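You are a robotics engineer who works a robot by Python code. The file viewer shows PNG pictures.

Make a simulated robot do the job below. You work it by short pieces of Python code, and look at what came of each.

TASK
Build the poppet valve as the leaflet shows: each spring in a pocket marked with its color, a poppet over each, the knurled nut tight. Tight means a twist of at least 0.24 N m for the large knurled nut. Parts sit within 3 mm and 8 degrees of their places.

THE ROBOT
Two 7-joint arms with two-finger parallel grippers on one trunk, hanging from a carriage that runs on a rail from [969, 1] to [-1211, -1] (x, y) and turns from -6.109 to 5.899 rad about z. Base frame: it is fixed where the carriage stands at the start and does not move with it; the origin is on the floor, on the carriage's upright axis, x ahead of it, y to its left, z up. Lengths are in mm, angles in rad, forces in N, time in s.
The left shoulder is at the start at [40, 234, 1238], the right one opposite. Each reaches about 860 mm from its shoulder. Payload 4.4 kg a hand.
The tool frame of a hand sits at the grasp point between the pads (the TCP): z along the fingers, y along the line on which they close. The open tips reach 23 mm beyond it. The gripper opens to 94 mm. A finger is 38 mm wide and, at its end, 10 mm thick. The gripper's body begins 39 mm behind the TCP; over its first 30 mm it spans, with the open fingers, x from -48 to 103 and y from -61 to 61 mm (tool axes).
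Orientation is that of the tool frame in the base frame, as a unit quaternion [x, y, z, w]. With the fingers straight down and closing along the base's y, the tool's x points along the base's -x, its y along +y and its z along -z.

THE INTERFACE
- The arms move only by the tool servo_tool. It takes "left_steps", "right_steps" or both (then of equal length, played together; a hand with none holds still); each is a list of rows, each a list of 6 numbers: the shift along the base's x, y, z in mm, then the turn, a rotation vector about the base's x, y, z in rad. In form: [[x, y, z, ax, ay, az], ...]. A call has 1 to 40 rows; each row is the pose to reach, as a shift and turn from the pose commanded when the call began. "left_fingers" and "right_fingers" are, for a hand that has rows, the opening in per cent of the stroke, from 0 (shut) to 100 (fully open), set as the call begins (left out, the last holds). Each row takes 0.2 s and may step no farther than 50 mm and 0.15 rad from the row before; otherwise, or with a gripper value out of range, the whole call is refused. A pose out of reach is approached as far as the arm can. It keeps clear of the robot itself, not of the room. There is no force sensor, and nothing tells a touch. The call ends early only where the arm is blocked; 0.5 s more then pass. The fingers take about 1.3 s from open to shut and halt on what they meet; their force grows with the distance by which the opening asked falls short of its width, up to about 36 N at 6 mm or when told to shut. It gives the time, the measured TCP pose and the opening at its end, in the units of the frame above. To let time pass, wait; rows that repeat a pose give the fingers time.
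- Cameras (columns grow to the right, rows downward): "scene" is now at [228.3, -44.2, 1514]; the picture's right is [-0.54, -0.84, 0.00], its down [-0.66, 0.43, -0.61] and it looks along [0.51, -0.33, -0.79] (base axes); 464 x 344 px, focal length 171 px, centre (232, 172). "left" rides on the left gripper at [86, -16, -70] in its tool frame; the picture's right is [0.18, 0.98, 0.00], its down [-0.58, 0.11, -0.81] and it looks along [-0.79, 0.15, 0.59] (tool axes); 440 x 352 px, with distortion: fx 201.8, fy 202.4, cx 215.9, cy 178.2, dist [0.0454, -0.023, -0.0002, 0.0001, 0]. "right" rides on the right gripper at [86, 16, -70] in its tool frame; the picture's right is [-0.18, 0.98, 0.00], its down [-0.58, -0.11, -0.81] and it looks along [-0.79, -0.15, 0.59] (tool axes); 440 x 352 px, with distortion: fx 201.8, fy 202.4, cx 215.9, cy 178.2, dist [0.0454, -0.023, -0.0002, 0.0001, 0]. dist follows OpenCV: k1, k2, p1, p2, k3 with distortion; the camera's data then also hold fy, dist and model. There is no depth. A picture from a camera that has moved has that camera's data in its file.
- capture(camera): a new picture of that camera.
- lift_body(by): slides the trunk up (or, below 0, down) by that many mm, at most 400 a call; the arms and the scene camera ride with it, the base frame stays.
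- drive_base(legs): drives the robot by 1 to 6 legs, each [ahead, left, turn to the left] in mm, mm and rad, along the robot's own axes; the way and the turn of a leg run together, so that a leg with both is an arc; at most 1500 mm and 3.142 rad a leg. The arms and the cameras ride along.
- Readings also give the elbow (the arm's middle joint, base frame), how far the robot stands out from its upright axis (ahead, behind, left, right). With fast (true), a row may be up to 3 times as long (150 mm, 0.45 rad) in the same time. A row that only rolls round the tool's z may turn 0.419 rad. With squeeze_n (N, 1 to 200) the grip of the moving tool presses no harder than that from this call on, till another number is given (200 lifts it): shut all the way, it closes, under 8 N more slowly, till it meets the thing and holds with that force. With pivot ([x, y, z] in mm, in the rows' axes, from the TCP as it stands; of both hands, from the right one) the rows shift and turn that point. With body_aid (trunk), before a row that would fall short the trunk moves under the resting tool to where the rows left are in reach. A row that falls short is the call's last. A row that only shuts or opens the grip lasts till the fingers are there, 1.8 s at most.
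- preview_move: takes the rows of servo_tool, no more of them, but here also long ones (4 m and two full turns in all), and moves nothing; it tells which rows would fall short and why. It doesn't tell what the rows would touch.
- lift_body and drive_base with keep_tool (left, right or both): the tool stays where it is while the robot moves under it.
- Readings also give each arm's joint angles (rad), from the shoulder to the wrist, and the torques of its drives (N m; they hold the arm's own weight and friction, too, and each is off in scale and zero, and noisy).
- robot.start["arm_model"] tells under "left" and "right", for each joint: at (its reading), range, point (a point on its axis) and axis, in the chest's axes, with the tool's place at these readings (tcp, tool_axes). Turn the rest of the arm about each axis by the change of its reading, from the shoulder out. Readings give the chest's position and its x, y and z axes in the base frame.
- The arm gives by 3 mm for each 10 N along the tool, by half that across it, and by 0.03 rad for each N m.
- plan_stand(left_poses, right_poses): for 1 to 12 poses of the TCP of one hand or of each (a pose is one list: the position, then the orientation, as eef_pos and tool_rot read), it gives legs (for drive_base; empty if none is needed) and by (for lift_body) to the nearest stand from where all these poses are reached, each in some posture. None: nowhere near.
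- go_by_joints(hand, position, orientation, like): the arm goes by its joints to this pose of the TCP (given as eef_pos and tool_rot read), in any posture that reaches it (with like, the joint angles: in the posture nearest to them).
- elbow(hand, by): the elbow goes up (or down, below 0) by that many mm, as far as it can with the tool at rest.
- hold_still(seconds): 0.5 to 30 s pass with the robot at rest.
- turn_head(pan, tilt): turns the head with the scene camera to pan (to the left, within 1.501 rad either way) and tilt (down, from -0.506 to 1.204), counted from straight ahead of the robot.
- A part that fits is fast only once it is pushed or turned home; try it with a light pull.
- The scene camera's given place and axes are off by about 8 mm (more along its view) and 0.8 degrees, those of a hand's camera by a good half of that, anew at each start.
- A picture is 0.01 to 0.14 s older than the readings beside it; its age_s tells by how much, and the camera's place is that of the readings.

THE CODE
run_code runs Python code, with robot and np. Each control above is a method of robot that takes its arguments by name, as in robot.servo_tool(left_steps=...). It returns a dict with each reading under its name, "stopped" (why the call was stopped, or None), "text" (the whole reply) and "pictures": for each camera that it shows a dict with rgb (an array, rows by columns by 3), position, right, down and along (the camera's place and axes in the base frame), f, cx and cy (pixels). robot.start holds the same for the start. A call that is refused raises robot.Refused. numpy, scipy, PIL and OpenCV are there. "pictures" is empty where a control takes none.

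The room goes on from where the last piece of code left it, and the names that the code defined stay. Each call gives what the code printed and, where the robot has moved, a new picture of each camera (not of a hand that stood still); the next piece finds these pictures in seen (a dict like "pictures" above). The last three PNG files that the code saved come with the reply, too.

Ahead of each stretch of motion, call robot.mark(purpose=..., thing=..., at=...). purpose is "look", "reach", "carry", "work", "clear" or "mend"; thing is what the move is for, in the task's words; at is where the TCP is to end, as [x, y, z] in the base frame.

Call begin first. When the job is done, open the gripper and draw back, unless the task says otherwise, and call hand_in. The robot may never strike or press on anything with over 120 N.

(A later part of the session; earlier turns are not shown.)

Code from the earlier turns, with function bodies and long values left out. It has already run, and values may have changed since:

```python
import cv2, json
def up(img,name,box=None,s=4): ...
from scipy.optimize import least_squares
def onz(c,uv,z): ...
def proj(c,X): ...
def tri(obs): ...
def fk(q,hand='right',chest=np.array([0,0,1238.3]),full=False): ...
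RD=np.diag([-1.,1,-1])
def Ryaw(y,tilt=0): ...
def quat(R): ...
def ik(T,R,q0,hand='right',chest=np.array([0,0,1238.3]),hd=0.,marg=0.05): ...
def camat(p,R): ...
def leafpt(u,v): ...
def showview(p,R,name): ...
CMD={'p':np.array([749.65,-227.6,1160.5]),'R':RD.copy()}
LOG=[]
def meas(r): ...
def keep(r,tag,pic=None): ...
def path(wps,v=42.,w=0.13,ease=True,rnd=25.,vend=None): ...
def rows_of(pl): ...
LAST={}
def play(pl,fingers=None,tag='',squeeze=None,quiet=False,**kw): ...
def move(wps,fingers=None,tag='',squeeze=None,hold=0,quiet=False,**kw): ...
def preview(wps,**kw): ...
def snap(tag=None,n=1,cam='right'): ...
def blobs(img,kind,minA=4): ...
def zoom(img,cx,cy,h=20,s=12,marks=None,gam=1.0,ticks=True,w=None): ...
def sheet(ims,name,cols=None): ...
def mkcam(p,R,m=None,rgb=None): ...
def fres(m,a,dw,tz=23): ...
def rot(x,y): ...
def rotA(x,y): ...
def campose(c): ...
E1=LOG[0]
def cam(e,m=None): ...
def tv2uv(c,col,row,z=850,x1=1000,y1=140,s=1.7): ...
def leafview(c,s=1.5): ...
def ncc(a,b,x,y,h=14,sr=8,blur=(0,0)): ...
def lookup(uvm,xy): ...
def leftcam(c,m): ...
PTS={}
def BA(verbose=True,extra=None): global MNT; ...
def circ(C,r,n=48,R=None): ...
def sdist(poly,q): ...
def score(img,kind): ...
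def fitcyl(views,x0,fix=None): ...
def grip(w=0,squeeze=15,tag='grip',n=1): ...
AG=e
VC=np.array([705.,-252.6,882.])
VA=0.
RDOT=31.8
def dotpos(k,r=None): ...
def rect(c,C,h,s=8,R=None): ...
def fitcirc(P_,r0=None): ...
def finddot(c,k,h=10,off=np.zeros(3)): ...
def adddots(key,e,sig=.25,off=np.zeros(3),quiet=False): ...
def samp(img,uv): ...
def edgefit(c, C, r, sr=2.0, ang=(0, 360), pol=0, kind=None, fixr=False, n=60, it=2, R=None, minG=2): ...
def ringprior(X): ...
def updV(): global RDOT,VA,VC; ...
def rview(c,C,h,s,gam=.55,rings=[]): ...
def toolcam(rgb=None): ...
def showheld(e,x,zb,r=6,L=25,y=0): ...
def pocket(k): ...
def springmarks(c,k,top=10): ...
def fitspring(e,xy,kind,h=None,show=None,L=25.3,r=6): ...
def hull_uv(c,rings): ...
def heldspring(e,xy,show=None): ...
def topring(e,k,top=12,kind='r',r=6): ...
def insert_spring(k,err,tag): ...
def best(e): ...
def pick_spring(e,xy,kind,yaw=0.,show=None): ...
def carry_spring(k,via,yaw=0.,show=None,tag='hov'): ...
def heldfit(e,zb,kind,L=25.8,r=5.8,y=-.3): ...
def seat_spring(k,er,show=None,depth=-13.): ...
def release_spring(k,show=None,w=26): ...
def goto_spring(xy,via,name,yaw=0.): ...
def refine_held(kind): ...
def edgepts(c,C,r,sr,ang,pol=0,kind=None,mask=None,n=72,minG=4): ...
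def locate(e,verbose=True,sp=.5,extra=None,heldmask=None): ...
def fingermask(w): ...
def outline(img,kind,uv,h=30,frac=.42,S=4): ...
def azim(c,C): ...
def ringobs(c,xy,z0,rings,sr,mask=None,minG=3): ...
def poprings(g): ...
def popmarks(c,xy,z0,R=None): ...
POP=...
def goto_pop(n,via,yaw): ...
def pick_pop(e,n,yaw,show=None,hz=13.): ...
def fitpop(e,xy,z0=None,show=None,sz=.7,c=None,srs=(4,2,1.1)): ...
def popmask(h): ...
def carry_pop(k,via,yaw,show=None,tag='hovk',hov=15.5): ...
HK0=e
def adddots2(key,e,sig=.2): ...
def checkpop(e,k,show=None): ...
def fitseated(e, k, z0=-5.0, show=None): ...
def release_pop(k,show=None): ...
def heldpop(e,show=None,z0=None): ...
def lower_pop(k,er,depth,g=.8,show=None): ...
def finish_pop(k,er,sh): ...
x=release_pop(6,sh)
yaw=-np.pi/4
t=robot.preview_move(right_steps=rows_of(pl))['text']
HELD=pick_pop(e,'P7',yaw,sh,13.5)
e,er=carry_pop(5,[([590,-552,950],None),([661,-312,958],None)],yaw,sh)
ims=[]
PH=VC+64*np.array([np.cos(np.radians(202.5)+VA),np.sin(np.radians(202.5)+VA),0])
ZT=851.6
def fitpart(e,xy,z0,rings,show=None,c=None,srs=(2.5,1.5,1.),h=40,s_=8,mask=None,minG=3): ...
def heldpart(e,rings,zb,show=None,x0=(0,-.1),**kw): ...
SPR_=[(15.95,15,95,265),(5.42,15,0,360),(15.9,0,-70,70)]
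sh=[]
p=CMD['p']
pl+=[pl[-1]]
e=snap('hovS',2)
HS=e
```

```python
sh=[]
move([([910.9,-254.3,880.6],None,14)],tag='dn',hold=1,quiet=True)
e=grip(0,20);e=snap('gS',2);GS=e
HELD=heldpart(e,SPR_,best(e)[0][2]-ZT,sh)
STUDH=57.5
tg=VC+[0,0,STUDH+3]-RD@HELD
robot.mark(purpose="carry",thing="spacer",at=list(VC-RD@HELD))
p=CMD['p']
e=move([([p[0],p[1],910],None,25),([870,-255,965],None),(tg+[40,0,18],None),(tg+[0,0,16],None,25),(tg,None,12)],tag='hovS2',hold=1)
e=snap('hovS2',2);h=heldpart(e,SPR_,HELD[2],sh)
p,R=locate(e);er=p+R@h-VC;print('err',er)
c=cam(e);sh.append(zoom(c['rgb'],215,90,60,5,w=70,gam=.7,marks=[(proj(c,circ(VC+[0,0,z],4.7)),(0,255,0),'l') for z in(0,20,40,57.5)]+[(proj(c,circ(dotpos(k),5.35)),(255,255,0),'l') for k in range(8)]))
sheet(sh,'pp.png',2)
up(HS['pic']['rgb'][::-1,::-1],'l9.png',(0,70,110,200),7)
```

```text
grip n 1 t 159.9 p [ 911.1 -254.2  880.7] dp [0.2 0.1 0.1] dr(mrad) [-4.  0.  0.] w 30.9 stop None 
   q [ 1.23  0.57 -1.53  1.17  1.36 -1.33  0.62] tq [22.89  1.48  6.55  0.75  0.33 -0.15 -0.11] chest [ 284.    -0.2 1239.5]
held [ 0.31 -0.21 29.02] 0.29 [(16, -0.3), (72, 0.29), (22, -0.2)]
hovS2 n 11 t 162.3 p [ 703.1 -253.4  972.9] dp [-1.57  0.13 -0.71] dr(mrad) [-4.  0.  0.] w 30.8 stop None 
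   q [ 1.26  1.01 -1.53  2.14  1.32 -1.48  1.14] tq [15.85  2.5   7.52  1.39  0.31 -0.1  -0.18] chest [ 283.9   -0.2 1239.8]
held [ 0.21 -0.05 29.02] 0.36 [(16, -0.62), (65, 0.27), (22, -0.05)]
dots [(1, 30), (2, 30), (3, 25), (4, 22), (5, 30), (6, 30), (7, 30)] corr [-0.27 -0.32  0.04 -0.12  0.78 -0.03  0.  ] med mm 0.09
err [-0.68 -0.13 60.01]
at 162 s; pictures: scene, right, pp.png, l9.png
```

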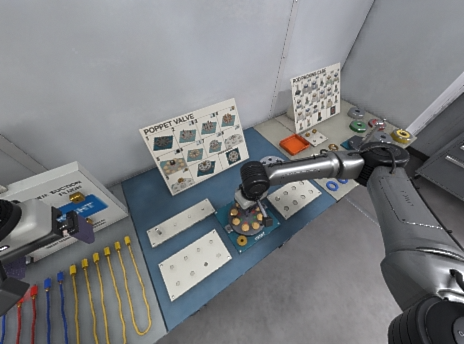

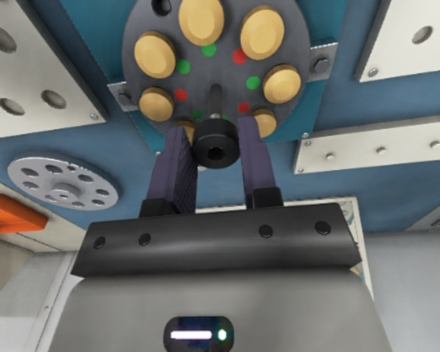

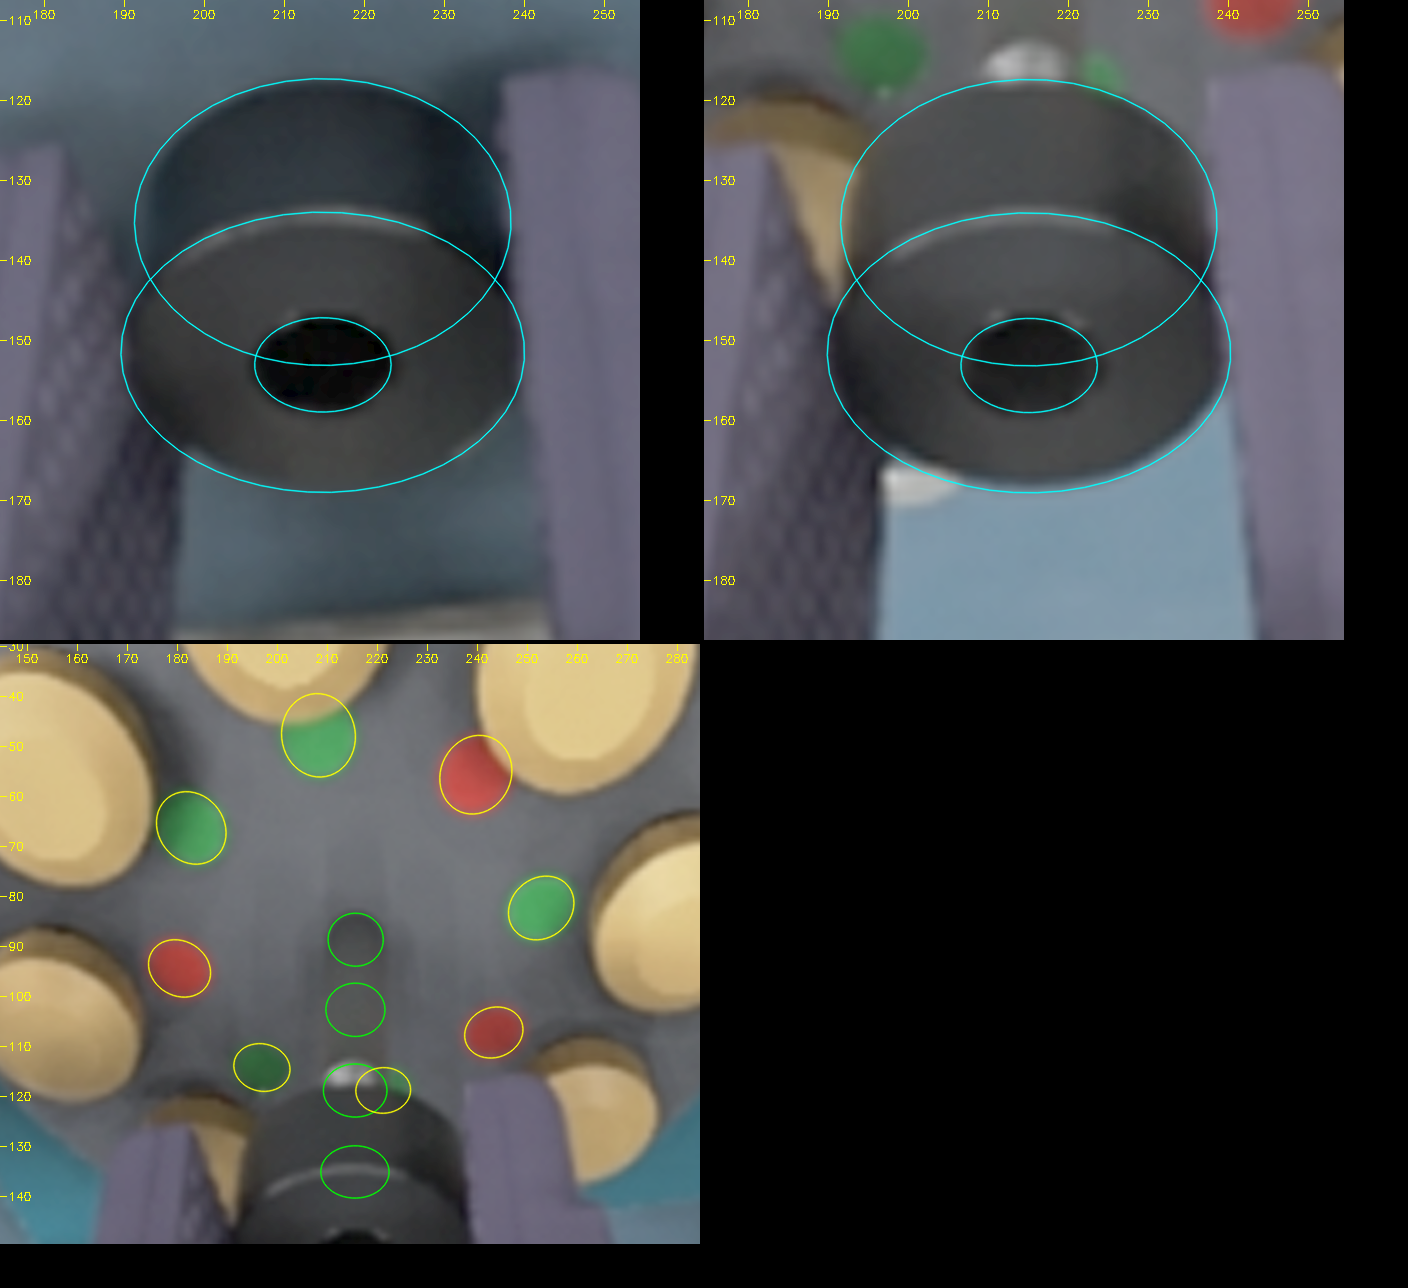

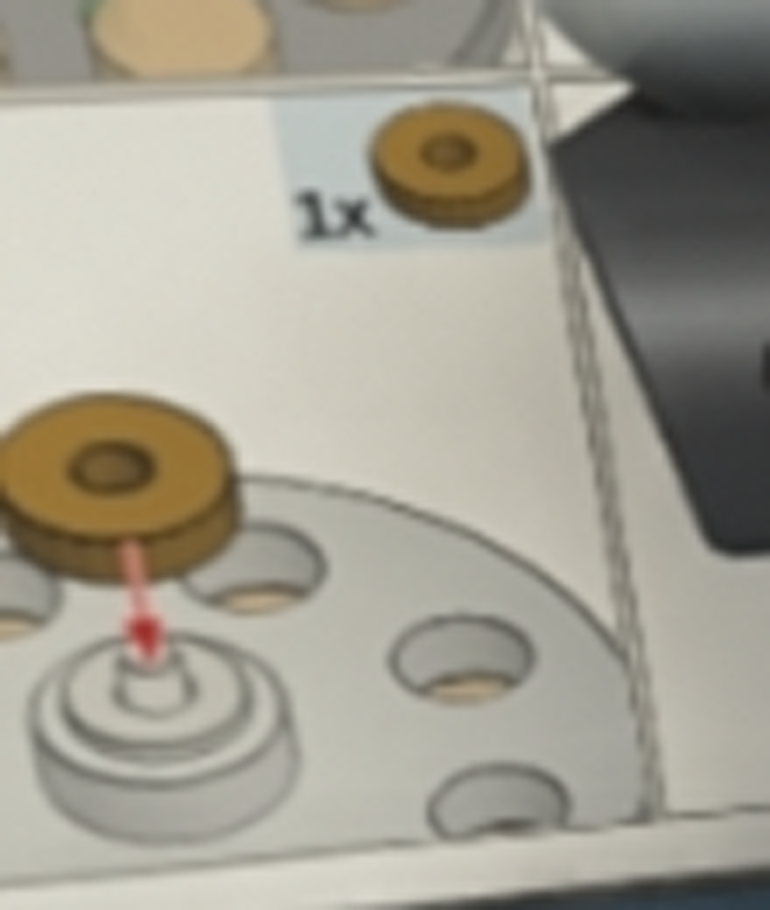

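```python
def partmask(h,rings):
    c=toolcam();m=np.zeros((352,440),np.uint8)
    cv2.fillConvexPoly(m,np.round(hull_uv(c,[circ([h[0],h[1],h[2]-hh],r+1) for r,hh,_,_ in rings])).astype(np.int32),1);return m
p=CMD['p'].copy();d=np.array([.55,.1,0])
e=move([(p+d+[0,0,-1],None,3),(p+d+[0,0,-9],None,5)],tag='inS',hold=1);e=snap('inS',2)
p,R=locate(e,heldmask=partmask(HELD,SPR_));er=p+R@HELD-VC;cm=CMD['p']+RD@HELD-VC;print('err',er,'cmd',cm)
if er[2]-cm[2]<1.2:
    d=-.5*np.array([er[0],er[1],0]);p=CMD['p'].copy()
    e=move([(p+d+[0,0,-er[2]+6],None,16),(p+d+[0,0,-er[2]+.3],None,5)],tag='inS',hold=1);e=snap('inS',2)
    p,R=locate(e,heldmask=partmask(HELD,SPR_));er=p+R@HELD-VC;cm=CMD['p']+RD@HELD-VC;print('err',er,'cmd',cm)
sh=[];heldpart(e,[SPR_[0],SPR_[2]],HELD[2],sh);sheet(sh,'pp.png')
```

```text
inS n 4 t 163.3 p [ 705.6 -252.9  964.3] dp [ 0.38  0.53 -0.31] dr(mrad) [-4.  2.  0.] w 30.8 stop None 
   q [ 1.25  1.   -1.53  2.13  1.3  -1.47  1.13] tq [15.75  2.09  7.81  0.07  0.26 -0.09 -0.19] chest [ 283.9   -0.2 1239.8]
dots [(1, 19), (2, 30), (3, 25), (4, 21), (5, 30), (6, 30), (7, 18)] corr [-0.45 -0.05  0.42 -0.71  0.15 -0.74  0.01] med mm 0.09
err [-0.22  0.18 51.81] cmd [ 0.55  0.1  51.5 ]
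inS n 7 t 164.8 p [ 703.6 -253.6  914.5] dp [-1.73 -0.08  1.41] dr(mrad) [-4.  2.  2.] w 30.8 stop None 
   q [ 1.16  0.98 -1.57  2.07  1.21 -1.39  1.12] tq [15.7   2.75  7.09  0.29 -0.21  0.3  -0.12] chest [ 283.5   -0.4 1239.9]
dots [(2, 12), (3, 22), (4, 17), (5, 30)] corr [-0.84 -0.24  1.75  0.32  0.02 -0.47  0.1 ] med mm 0.09
err [-0.77 -0.24  2.43] cmd [ 0.66  0.01 -0.01]
held [ 0.22  0.16 29.02] 0.1 [(7, -0.11), (22, -0.0)]
at 165 s; pictures: scene, right, pp.png
```

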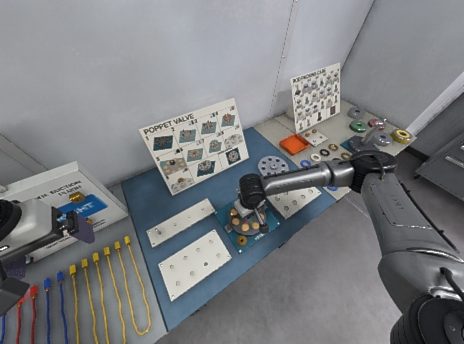

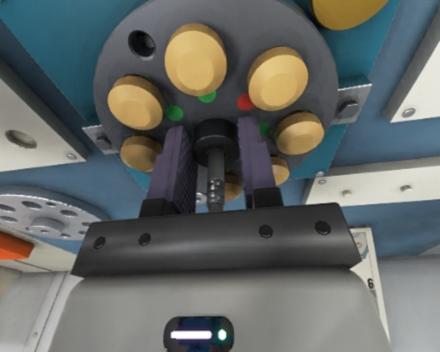

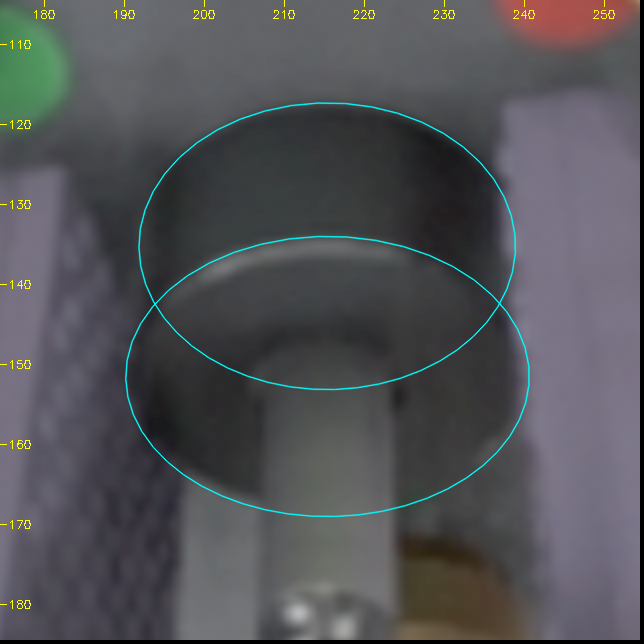

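```python
robot.mark(purpose="clear",thing="spacer",at=[705,-254,975])
e=grip(37,None,'relS');e=snap('relS',2);p,R=locate(e,heldmask=partmask(HELD,SPR_));c=cam(e)
sh=[]
RS2=[(15.95,15,100,150),(15.95,15,210,260),(15.8,0,-70,70)]
for z in (0,1,2): print(z,fitpart(e,VC,VC[2]+z,RS2,sh if z==0 else None)[0]-VC)
sheet(sh,'pp.png')
# pin in its rack
ims=[]
for i,l in enumerate(LOG):
    if l['pic'] is None: continue
    c=cam(l);X=np.array([834,55,885.]);uv=proj(c,X);d=np.linalg.norm(X-c['position'])
    if 20<uv[0]<420 and 20<uv[1]<200 and (X-c['position'])@c['along']>30 and d<260 and l['tag'] in('hovp','g','B1'):
        print(i,l['tag'],uv,d);ims.append(zoom(c['rgb'],*uv,40,7,gam=.8))
sheet(ims,'pin.png',3)
```

```text
relS n 1 t 165.8 p [ 706.  -253.3  914.1] dp [0.67 0.22 1.01] dr(mrad) [-4.  2.  2.] w 37.2 stop None 
   q [ 1.16  0.97 -1.57  2.06  1.21 -1.39  1.12] tq [15.37  2.96  6.77  1.79  0.38 -0.12 -0.08] chest [ 283.9   -0.3 1239.8]
dots [(3, 22), (4, 17), (5, 30)] corr [ 0.35 -0.07  0.54  0.08  0.08 -0.14  0.09] med mm 0.07
0 [ 0.76 -0.19  0.  ]
1 [ 0.02 -0.09  1.  ]
2 [-0.68  0.11  2.  ]
67 hovp [331.19 169.64] 182.99854943186676
70 g [343.07 187.84] 173.22562731790234
at 166 s; pictures: scene, right, pp.png, pin.png
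```

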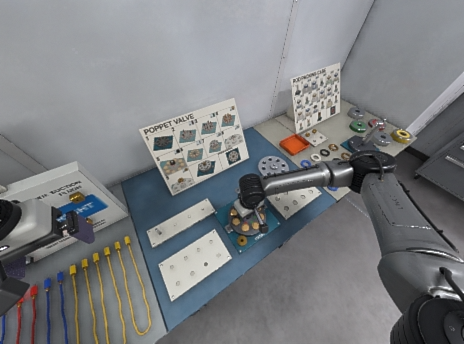

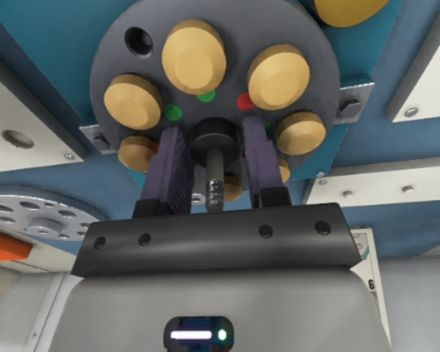

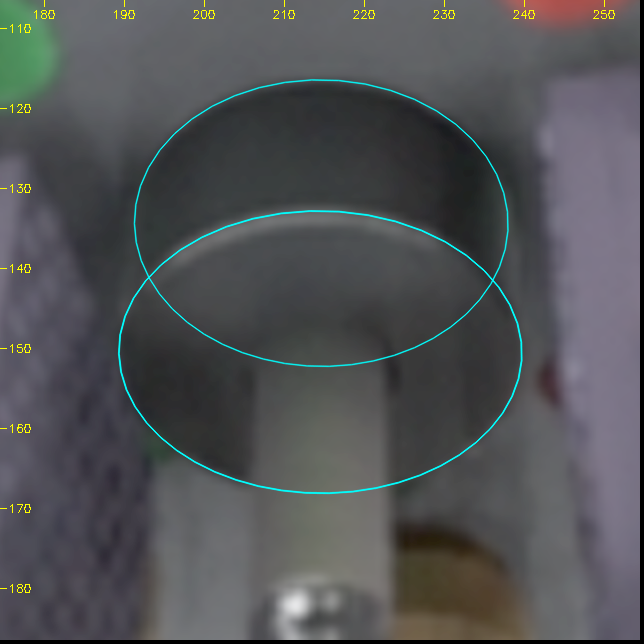

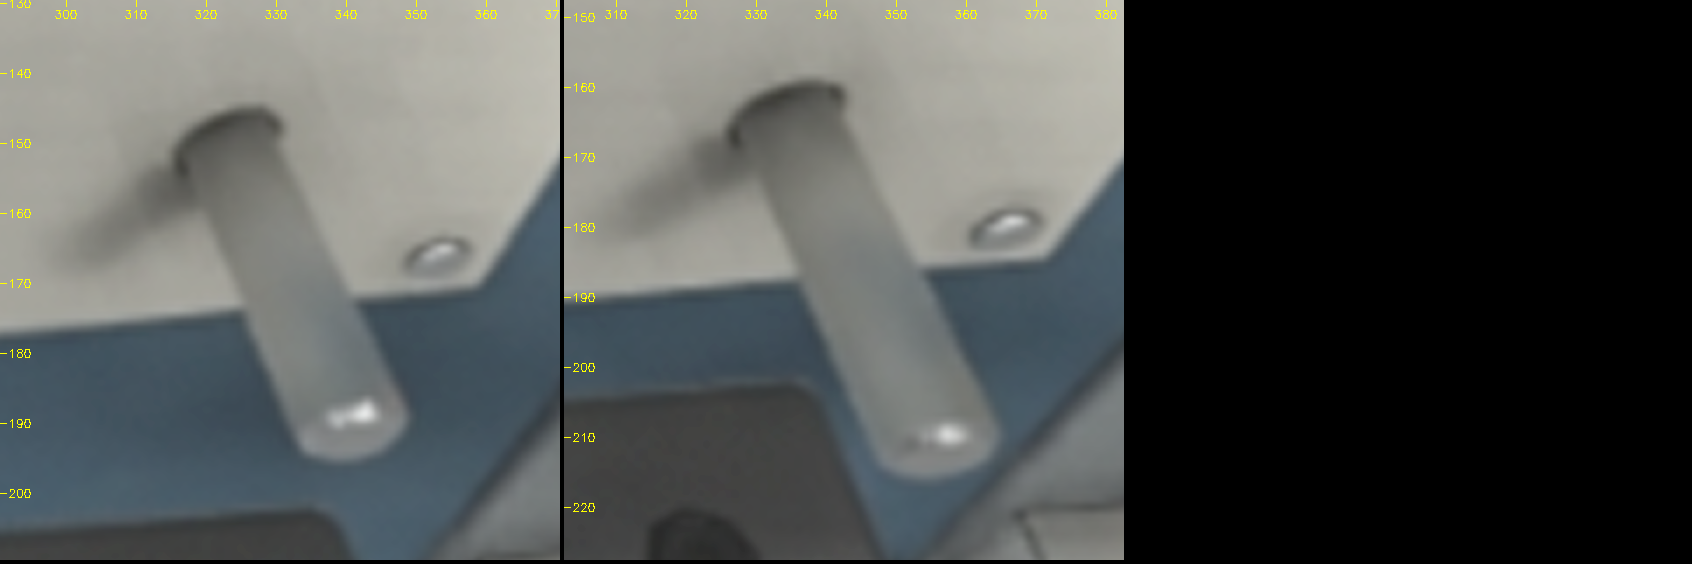

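```python
c67,c70=cam(LOG[67]),cam(LOG[70])
b1=onz(c67,(323.6,151.0),861.7);b2=onz(c70,(334.6,164.8),861.7);print(b1,b2,onz(cam(E1),rot(118,596),861.7))
PINXY=(b1+b2)[:2]/2
for c,uv in((c67,(341.0,191.0)),(c70,(356.0,211.7))):
    s=least_squares(lambda z:proj(c,[*PINXY,z[0]])-uv,[900]);print(s.x,s.fun)
print('tri top',tri([(c67,(341.0,191.0)),(c70,(356.0,211.7)),(cam(E1),rot(76,564))]))
sheet([zoom(c['rgb'],*proj(c,[*PINXY,882]),35,9,gam=.8,marks=[(proj(c,circ([*PINXY,z],r)),(0,255,255),'l') for z,r in((861.7,5.7),(882,4.75),(902,4.75))]) for c in(c67,c70,cam(E1))],'pin.png',3)
robot.mark(purpose="reach",thing="pin",at=[PINXY[0],PINXY[1],912])
p=CMD['p']
pl=path([([p[0],p[1],945],None,25),([p[0],p[1],974],None,30),([730,-195,978],None),([PINXY[0]-8,PINXY[1]-20,965],None),([*PINXY,958],None),([*PINXY,938],None,25)]);pl+=[pl[-1]]
print(robot.preview_move(right_steps=rows_of(pl))['text'])
q,er_=ik([*PINXY,960],RD,LOG[-1]['q'],chest=LOG[-1]['chest']);print(q,fk(q,chest=LOG[-1]['chest'],full=True)[2])
print(LAST['r']['left_eef_pos'],LAST['r']['left_elbow'])
```

```text
[838.1   57.37 861.7 ] [836.8   57.75 861.7 ] [835.69  58.03 861.7 ]
[902.48] [ 0.72 -0.32]
[902.57] [-0.63  0.29]
tri top (array([832.47,  54.48, 904.7 ]), [array([-0.5, -1. ]), array([-1.6,  0.2]), array([1.1, 0. ])])
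every row is in reach
[ 1.31  0.08 -1.51  1.26  1.31 -1.53  1.18] [[ 323.9  -161.7  1239.8 ]
 [ 323.9  -234.7  1239.8 ]
 [ 432.   -243.23 1210.61]
 [ 687.14 -232.02 1143.48]
 [ 754.19 -147.23 1131.09]
 [ 837.5    57.56 1122.  ]
 [ 837.48   57.59 1067.  ]]
[747.0, 171.1, 1202.7] [632.9, 445.2, 1226.2]
at 166 s; pictures: scene, pin.png
```

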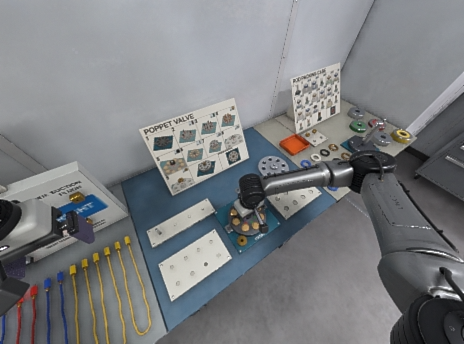

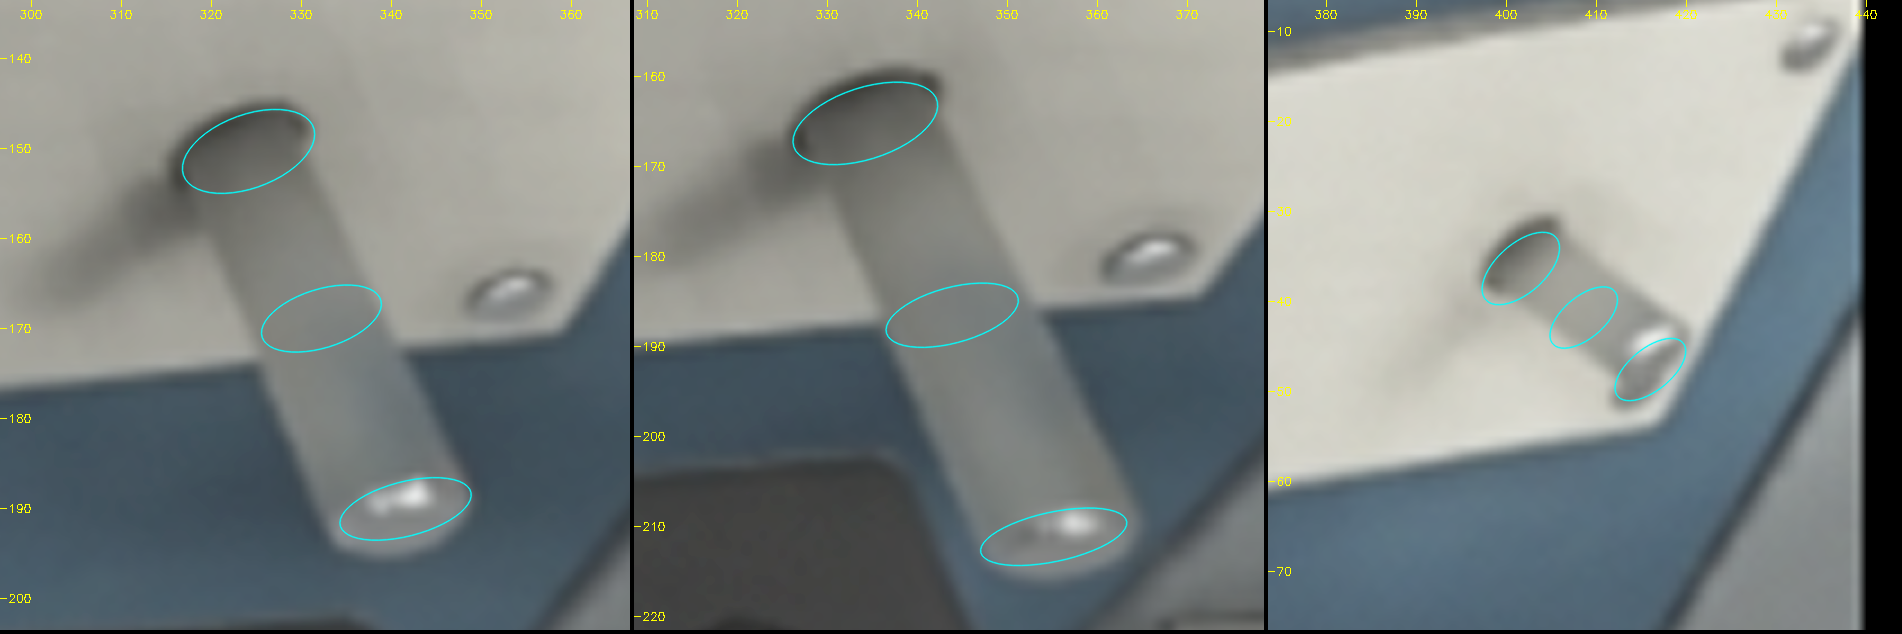

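```python
PINXY=np.array([835.8,57.2])
p=CMD['p']
pl=path([([p[0],p[1],945],None,25),([p[0],p[1],974],None,30),([730,-195,978],None),([PINXY[0]-8,PINXY[1]-20,962],None),([*PINXY,955],None),([*PINXY,937],None,25)]);pl+=[pl[-1]]
e=play(pl,fingers=26,tag='hovN');e=snap('hovN',3);HN=e;c=cam(e)
sheet([zoom(c['rgb'],215,115,40,12,w=30,gam=.9,marks=[(proj(c,circ([*PINXY,z],r)),(0,255,255),'l') for z,r in((861.7,6.2),(904,5))]),zoom(c['rgb'],215,115,40,12,w=30,gam=.9)],'pin.png',3)
```

```text
hovN n 14 t 168.9 p [836.   58.9 937.4] dp [0.2 1.7 0.4] dr(mrad) [-4.  0.  2.] w 26.7 stop None 
   q [ 1.29  0.07 -1.55  1.25  1.31 -1.48  1.19] tq [22.78 -2.21  7.07  1.17  0.32 -0.09 -0.08] chest [ 284.1    0.8 1237.5]
at 169 s; pictures: scene, right
```

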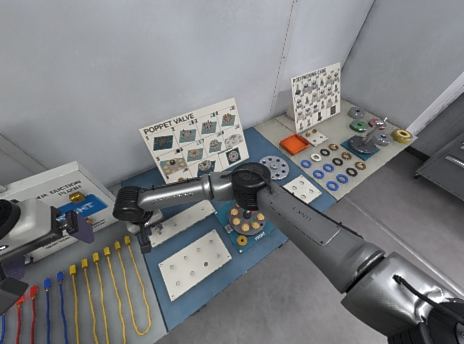

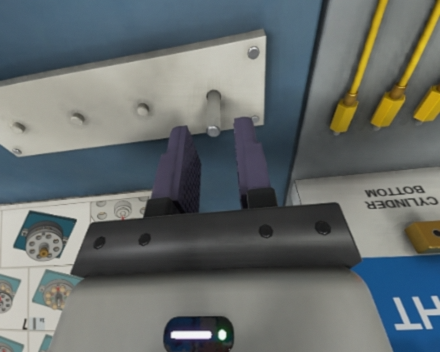

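```python
cs=snap(n=3,cam='scene')
sheet([zoom(cs['rgb'],248,217,30,14,gam=.8),zoom(c['rgb'],215,115,35,12,w=25,gam=.9,marks=[(proj(c,circ([*PINXY,z],r)),(0,255,255),'l') for z,r in((861.7,6.2),(904,5))])],'pin2.png',3)
```

```text
at 169 s; pictures: none, as the robot has not moved
```

View /workdir/runs/start0/pin2.png

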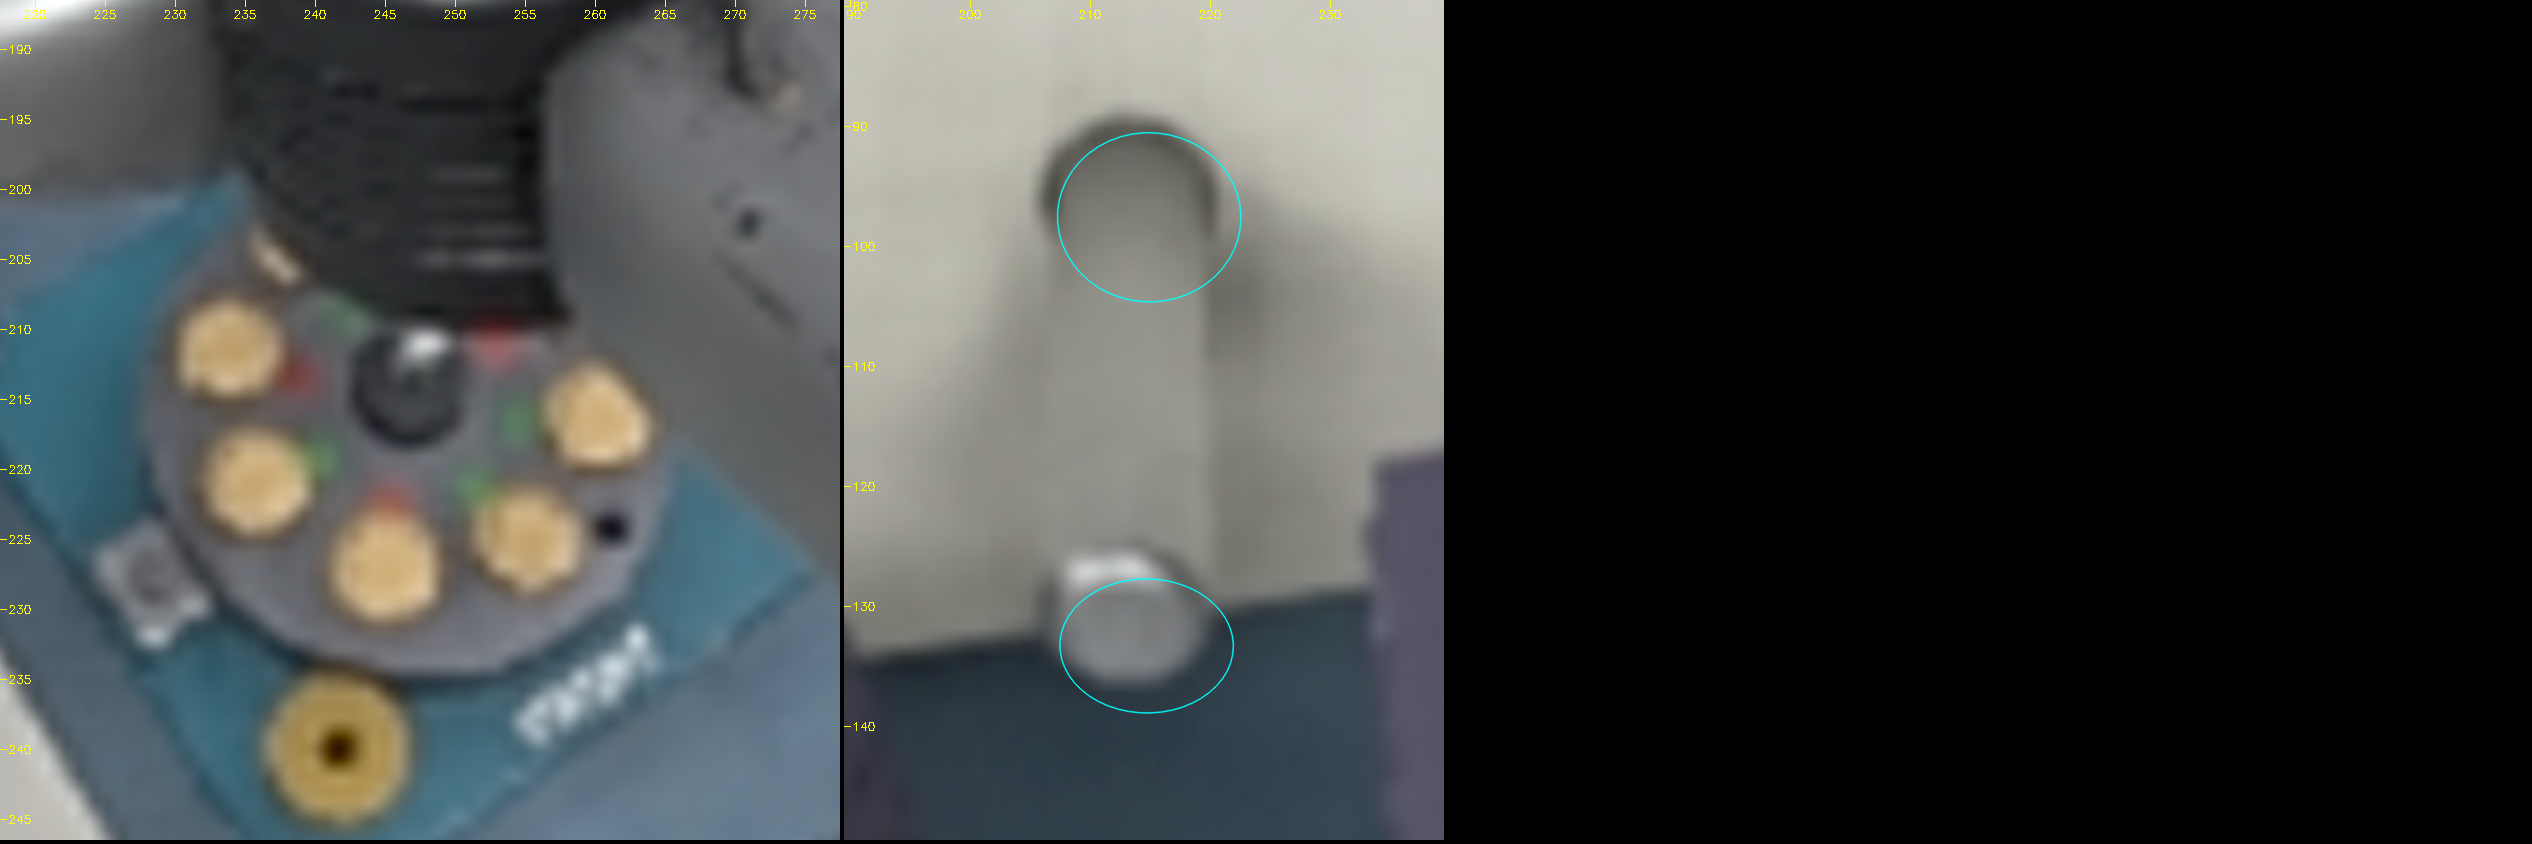

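```python
o=edgefit(c,[834.5,56,861.7],6.3,ang=(80,270),pol=1,sr=1.8);print(o)
PINXY=o[0][:2]
s=least_squares(lambda z:proj(c,[*PINXY,z[0]])-[213.2,132.1],[900]);print(s.x,s.fun)
for cc in(c67,c70):
    a=azim(cc,o[0]);print(edgefit(cc,o[0],o[1],ang=(a-95,a+95),pol=1,sr=2.5,fixr=True))
print(tri([(c67,(341.0,192.0)),(c70,(356.0,212.7)),(c,(213.2,132.1))]))
```

```text
(array([834.33,  56.12, 861.7 ]), np.float64(6.022141920697459), 1.0, 31)
[904.02] [-0.41 -0.01]
(array([836.77,  56.56, 861.7 ]), np.float64(6.022141920697459), 0.875, 31)
(array([835.87,  57.26, 861.7 ]), np.float64(6.022141920697459), 1.0, 31)
(array([834.7 ,  56.09, 904.42]), [array([ 0.7, -0.9]), array([-0.3,  0.2]), array([-0.4,  0.8])])
at 169 s; pictures: none, as the robot has not moved
```

```python
PINXY=np.array([834.2,56.1]);PINTOP=904.2
off=best(HN)[0]-CMD['p']
move([([PINXY[0]-.5*off[0],PINXY[1]+.15-.5*off[1],913],None,12)],tag='dn',hold=1,quiet=True)
e=grip(0,200);e=snap('gN',3);GN=e
print('top in tool',best(e)[1].T@(np.r_[PINXY,PINTOP]-best(e)[0]))
robot.mark(purpose="carry",thing="pin",at=[PH[0],PH[1],930])
p=CMD['p']
W=[([p[0],p[1],935],None,14),([p[0]-10,p[1]-15,975],None),([660,-190,985],None),([PH[0],PH[1]+8,983],None),([PH[0],PH[1],975],None,20),([PH[0],PH[1],955],None,14)]
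preview(W)
e=move(W,tag='hovN2',hold=1);e=snap('hovN2',3);HN2=e
sheet([zoom(GN['pic']['rgb'],215,130,40,11,w=25,gam=.7),zoom(e['pic']['rgb'],215,130,40,11,w=25,gam=.7)],'pin3.png')
```

```text
grip n 1 t 170.7 p [834.5  55.8 913.4] dp [ 0.27 -0.2   0.4 ] dr(mrad) [-4.  0.  0.] w 8.4 stop None 
   q [ 1.26  0.07 -1.57  1.23  1.28 -1.45  1.17] tq [23.1  -3.46  7.17  1.01  0.38 -0.16 -0.16] chest [ 284.1    0.6 1237.5]
top in tool [-0.04 -0.16  8.71]
every row is in reach
hovN2 n 16 t 174.1 p [ 645.5 -279.2  955.1] dp [ 0.29 -1.03  0.1 ] dr(mrad) [-4.  0.  0.] w 8.4 stop None 
   q [ 1.19  1.15 -1.55  2.3   1.24 -1.44  1.18] tq [13.46  3.47  6.36  1.75  0.37 -0.14 -0.18] chest [ 284.     0.9 1238.1]
at 174 s; pictures: scene, right, pin3.png
```

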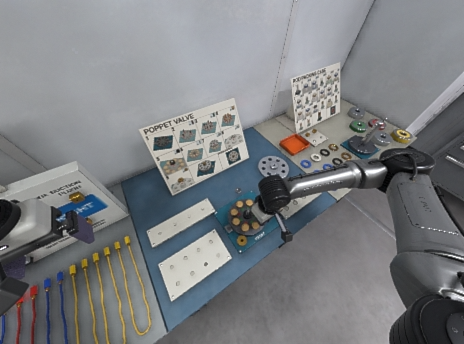

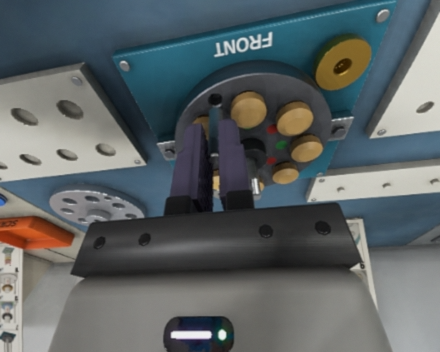

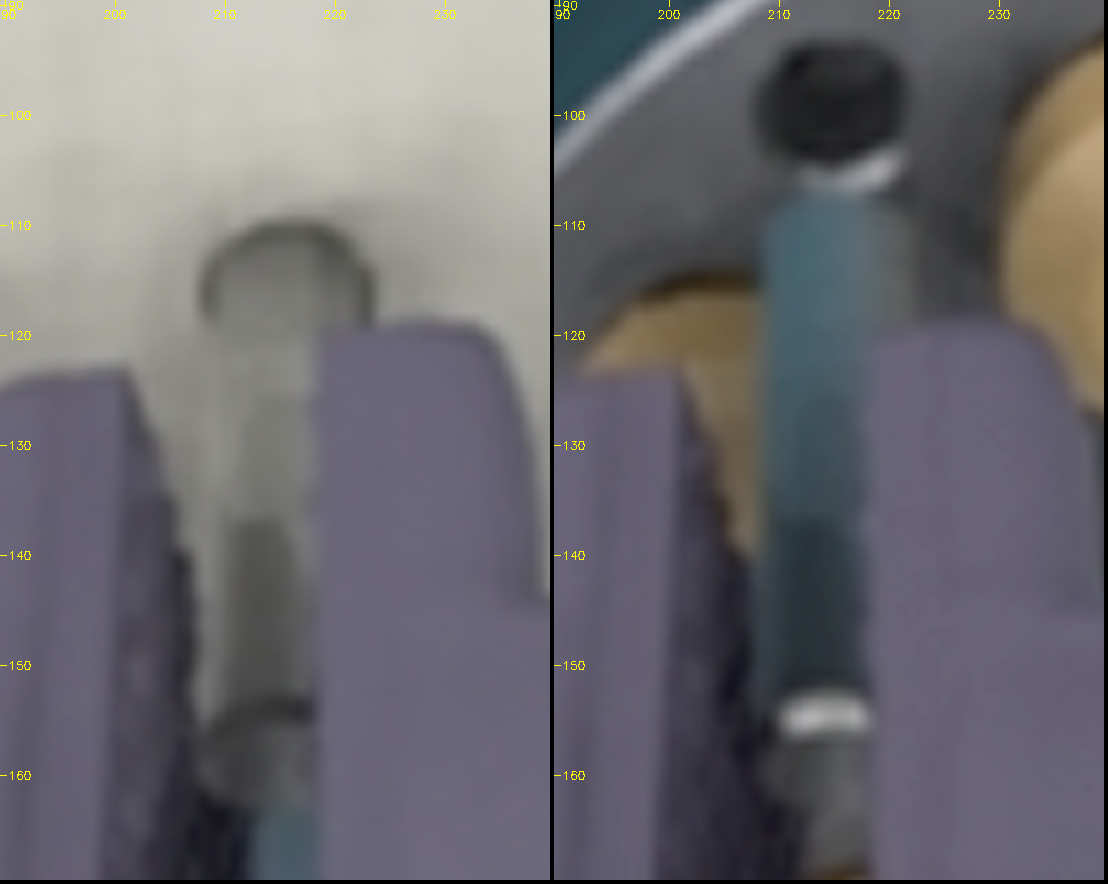

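```python
tc=toolcam();img=HN2['pic']['rgb']
def vext(x,y,z,r): 
    u=proj(tc,circ([x,y,z],r));return u[:,1].min(),u[:,1].max(),u[:,0].min(),u[:,0].max()
for x in(-.5,0,.5): print('top',x,np.round(vext(x,0,8.8,4),1),np.round(vext(x,0,9.8,5),1))
for z in(54,55,56,57,58,59): print(z,np.round(vext(0,0,z,5),1))
print(np.round(samp(img,np.c_[np.full(14,213.),np.arange(103,110,.5)])))
p,R=locate(HN2);c=cam(HN2)
o=edgefit(c,PH,6.1,ang=(100,260),pol=1,sr=1.5,fixr=True);print('hole',o[0]-PH,o[1:])
HELD=np.array([0,0,56.5]);print(p+R@HELD-PH,CMD['p']+RD@HELD-PH)
sheet([zoom(img,215,112,24,20,w=20,gam=.7,marks=[(proj(c,circ(PH,6.1)),(0,255,0),'l'),(proj(tc,circ([0,0,55.5],5)),(0,255,255),'l')])],'pin4.png')
```

```text
top -0.5 [156.  164.5 209.  221.8] [153.6 164.3 207.5 223.4]
top 0 [155.4 164.  208.9 221.7] [153.1 163.8 207.3 223.3]
top 0.5 [154.9 163.5 208.7 221.6] [152.5 163.3 207.1 223.2]
54 [108.3 119.7 208.6 221.9]
55 [107.5 118.8 208.6 221.8]
56 [106.6 118.  208.6 221.8]
57 [105.8 117.2 208.6 221.8]
58 [105.  116.4 208.6 221.8]
59 [104.2 115.6 208.7 221.7]
[[11. 12. 14.]
 [15. 16. 18.]
 [26. 27. 29.]
 [43. 44. 46.]
 [59. 61. 64.]
 [69. 73. 76.]
 [72. 77. 81.]
 [67. 75. 80.]
 [60. 70. 76.]
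 [54. 67. 75.]
 [50. 66. 75.]
 [47. 66. 76.]
 [46. 67. 77.]
 [45. 68. 78.]]
dots [(1, 26), (2, 30), (3, 23)] corr [ 0.28  0.4   0.17  0.84  0.73 -4.34 -0.09] med mm 0.17
hole [-0.27  0.3   0.  ] (6.1, 0.9259259259259259, 26)
[ 0.17  0.3  14.49] [ 0.    0.   14.42]
at 174 s; pictures: pin4.png
```

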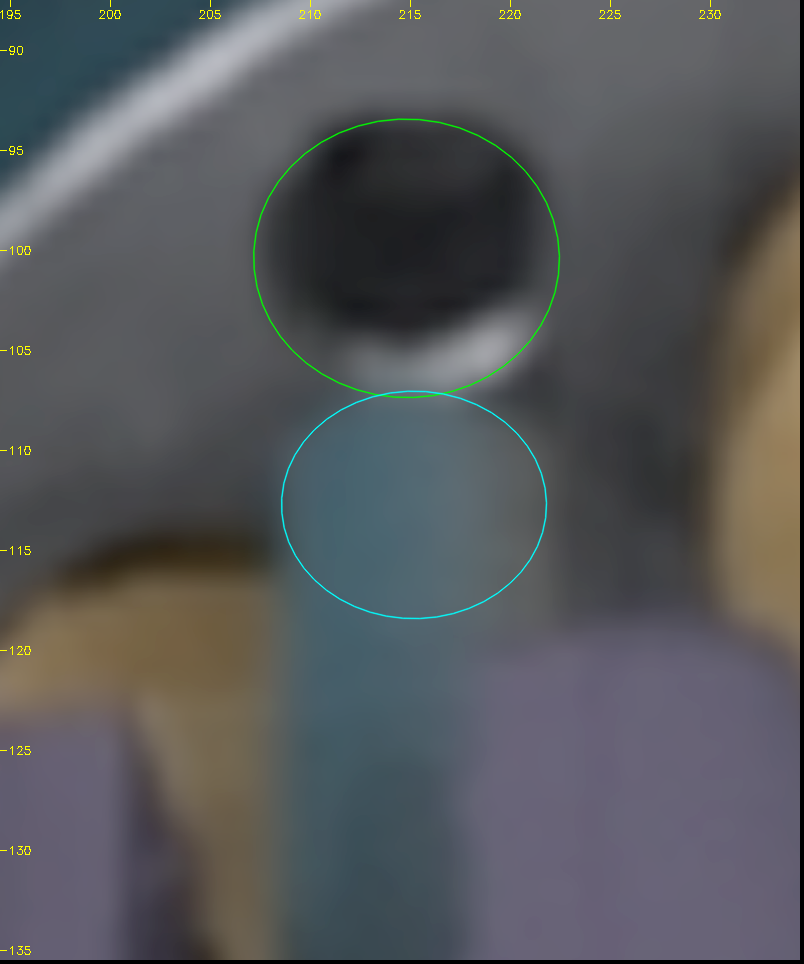

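```python
ims=[]
for i in(15,61,140):
    cc=cam(LOG[i]);ims.append(rview(cc,PH,9,22,rings=[(circ(PH,6.1),(255,0,0)),(circ(PH-[0,0,1],5.05),(255,0,255)),(circ(PH-[0,0,10],5.05),(0,255,0)),(circ(PH-[0,0,14],5.05),(0,255,255))]))
sheet(ims,'ph2.png')
HELD=np.array([.6,0,55.8])
e=move([(CMD['p']+[.2,0,-13.4],None,6)],tag='hovN3',hold=1);e=snap('hovN3',3);HN3=e
p,R=locate(e);c=cam(e);print(p+R@HELD-PH,CMD['p']+RD@HELD-PH)
sheet([zoom(e['pic']['rgb'],215,112,20,20,w=20,gam=.7,marks=[(proj(c,circ(PH,6.1)),(0,255,0),'l'),(proj(tc,circ(HELD-[0,0,1],5)),(0,255,255),'l')])],'pin5.png')
```

```text
hovN3 n 5 t 175.1 p [ 644.8 -278.6  942. ] dp [-0.61 -0.43  0.4 ] dr(mrad) [-4.  0.  0.] w 8.4 stop None 
   q [ 1.17  1.14 -1.57  2.29  1.2  -1.41  1.17] tq [12.81  3.09  6.15  1.45  0.31 -0.13 -0.13] chest [ 284.1    1.  1238.1]
dots [(1, 23), (2, 30), (3, 21)] corr [-0.24 -0.73  0.25 -0.09 -0.69 -1.19 -0.07] med mm 0.15
[-0.88 -0.92  2.07] [-0.4   0.    1.72]
at 175 s; pictures: scene, right, ph2.png, pin5.png
```

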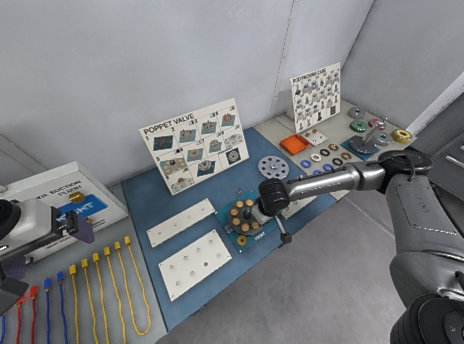

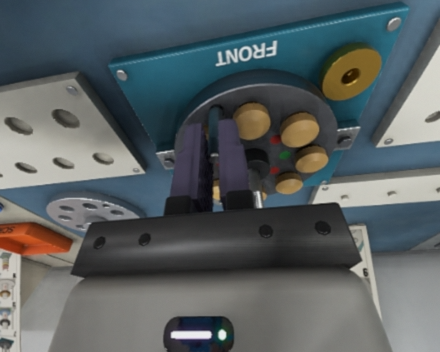

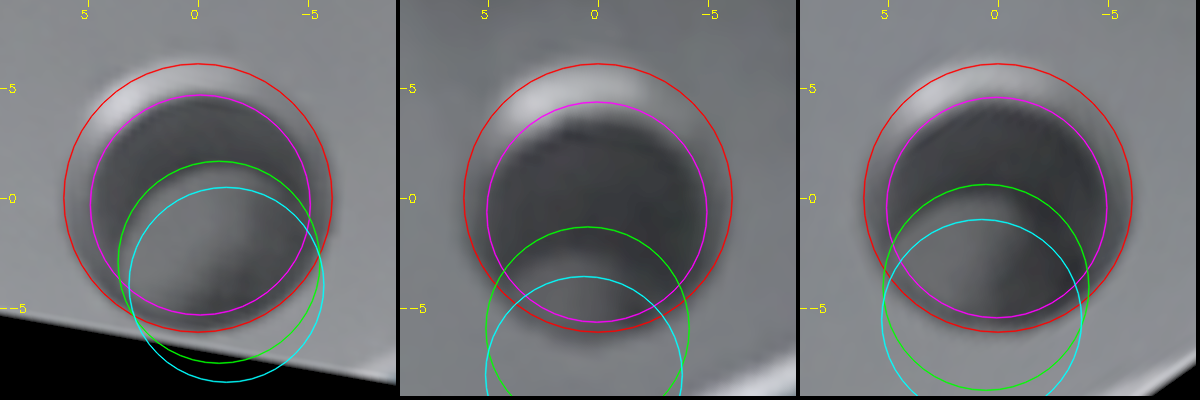

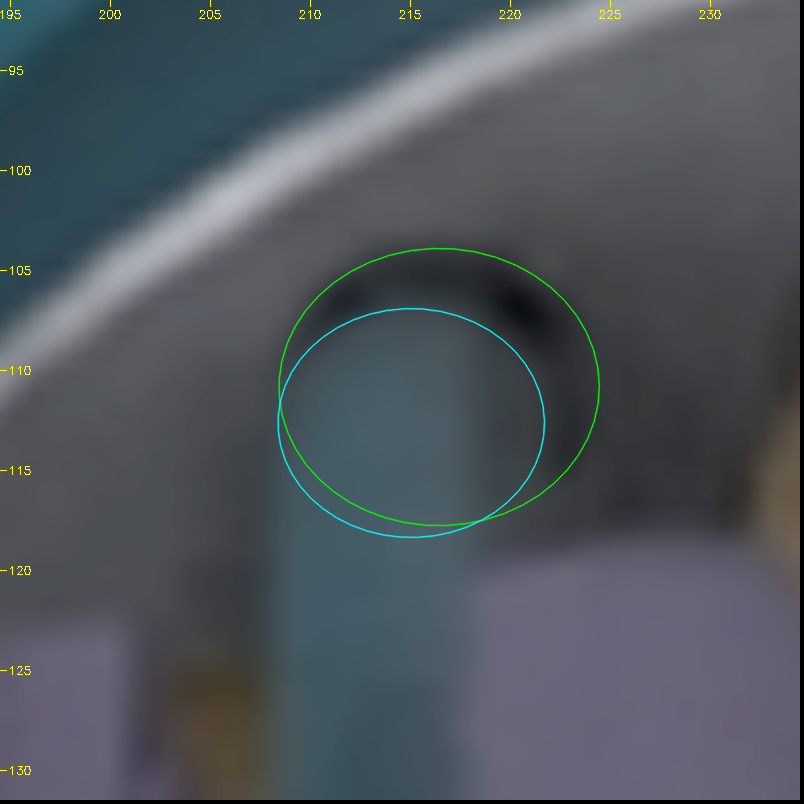

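```python
def pinstate(tag):
    e=LOG[-1];e['contact']=True;e=snap(tag,3);e['contact']=True
    p,R=locate(e,sp=.9);er=p+R@HELD-PH;cm=CMD['p']+RD@HELD-PH;print('pin tip',er,'cmd',cm,'lag',round(er[2]-cm[2],2));return e,er,cm
p=CMD['p'].copy();d=np.array([.6,.75,0])
e=move([(p+d+[0,0,-.7],None,2),(p+d+[0,0,-10],None,3.5)],tag='inN',hold=1)
e,er,cm=pinstate('inN');c=cam(e)
sheet([zoom(e['pic']['rgb'],215,135,36,12,w=25,gam=.7,marks=[(proj(c,circ(PH,6.1)),(0,255,0),'l'),(proj(tc,circ([.6,0,8.8],4)),(0,255,255),'l')])],'pin5.png')
```

```text
inN n 6 t 176.4 p [ 646.3 -277.2  931.7] dp [0.29 0.22 0.1 ] dr(mrad) [-6.  4.  0.] w 8.4 stop None 
   q [ 1.15  1.13 -1.57  2.27  1.18 -1.4   1.18] tq [13.11  2.36  6.55  1.4   0.26  0.29 -0.16] chest [ 283.9    0.7 1238.1]
dots [(1, 22), (2, 30), (3, 21)] corr [-0.03 -0.39  0.19  0.18  0.48 -0.99  0.03] med mm 0.13
pin tip [-0.13  0.24 -8.51] cmd [ 0.2   0.75 -8.28] lag -0.22
at 176 s; pictures: scene, right, pin5.png
```

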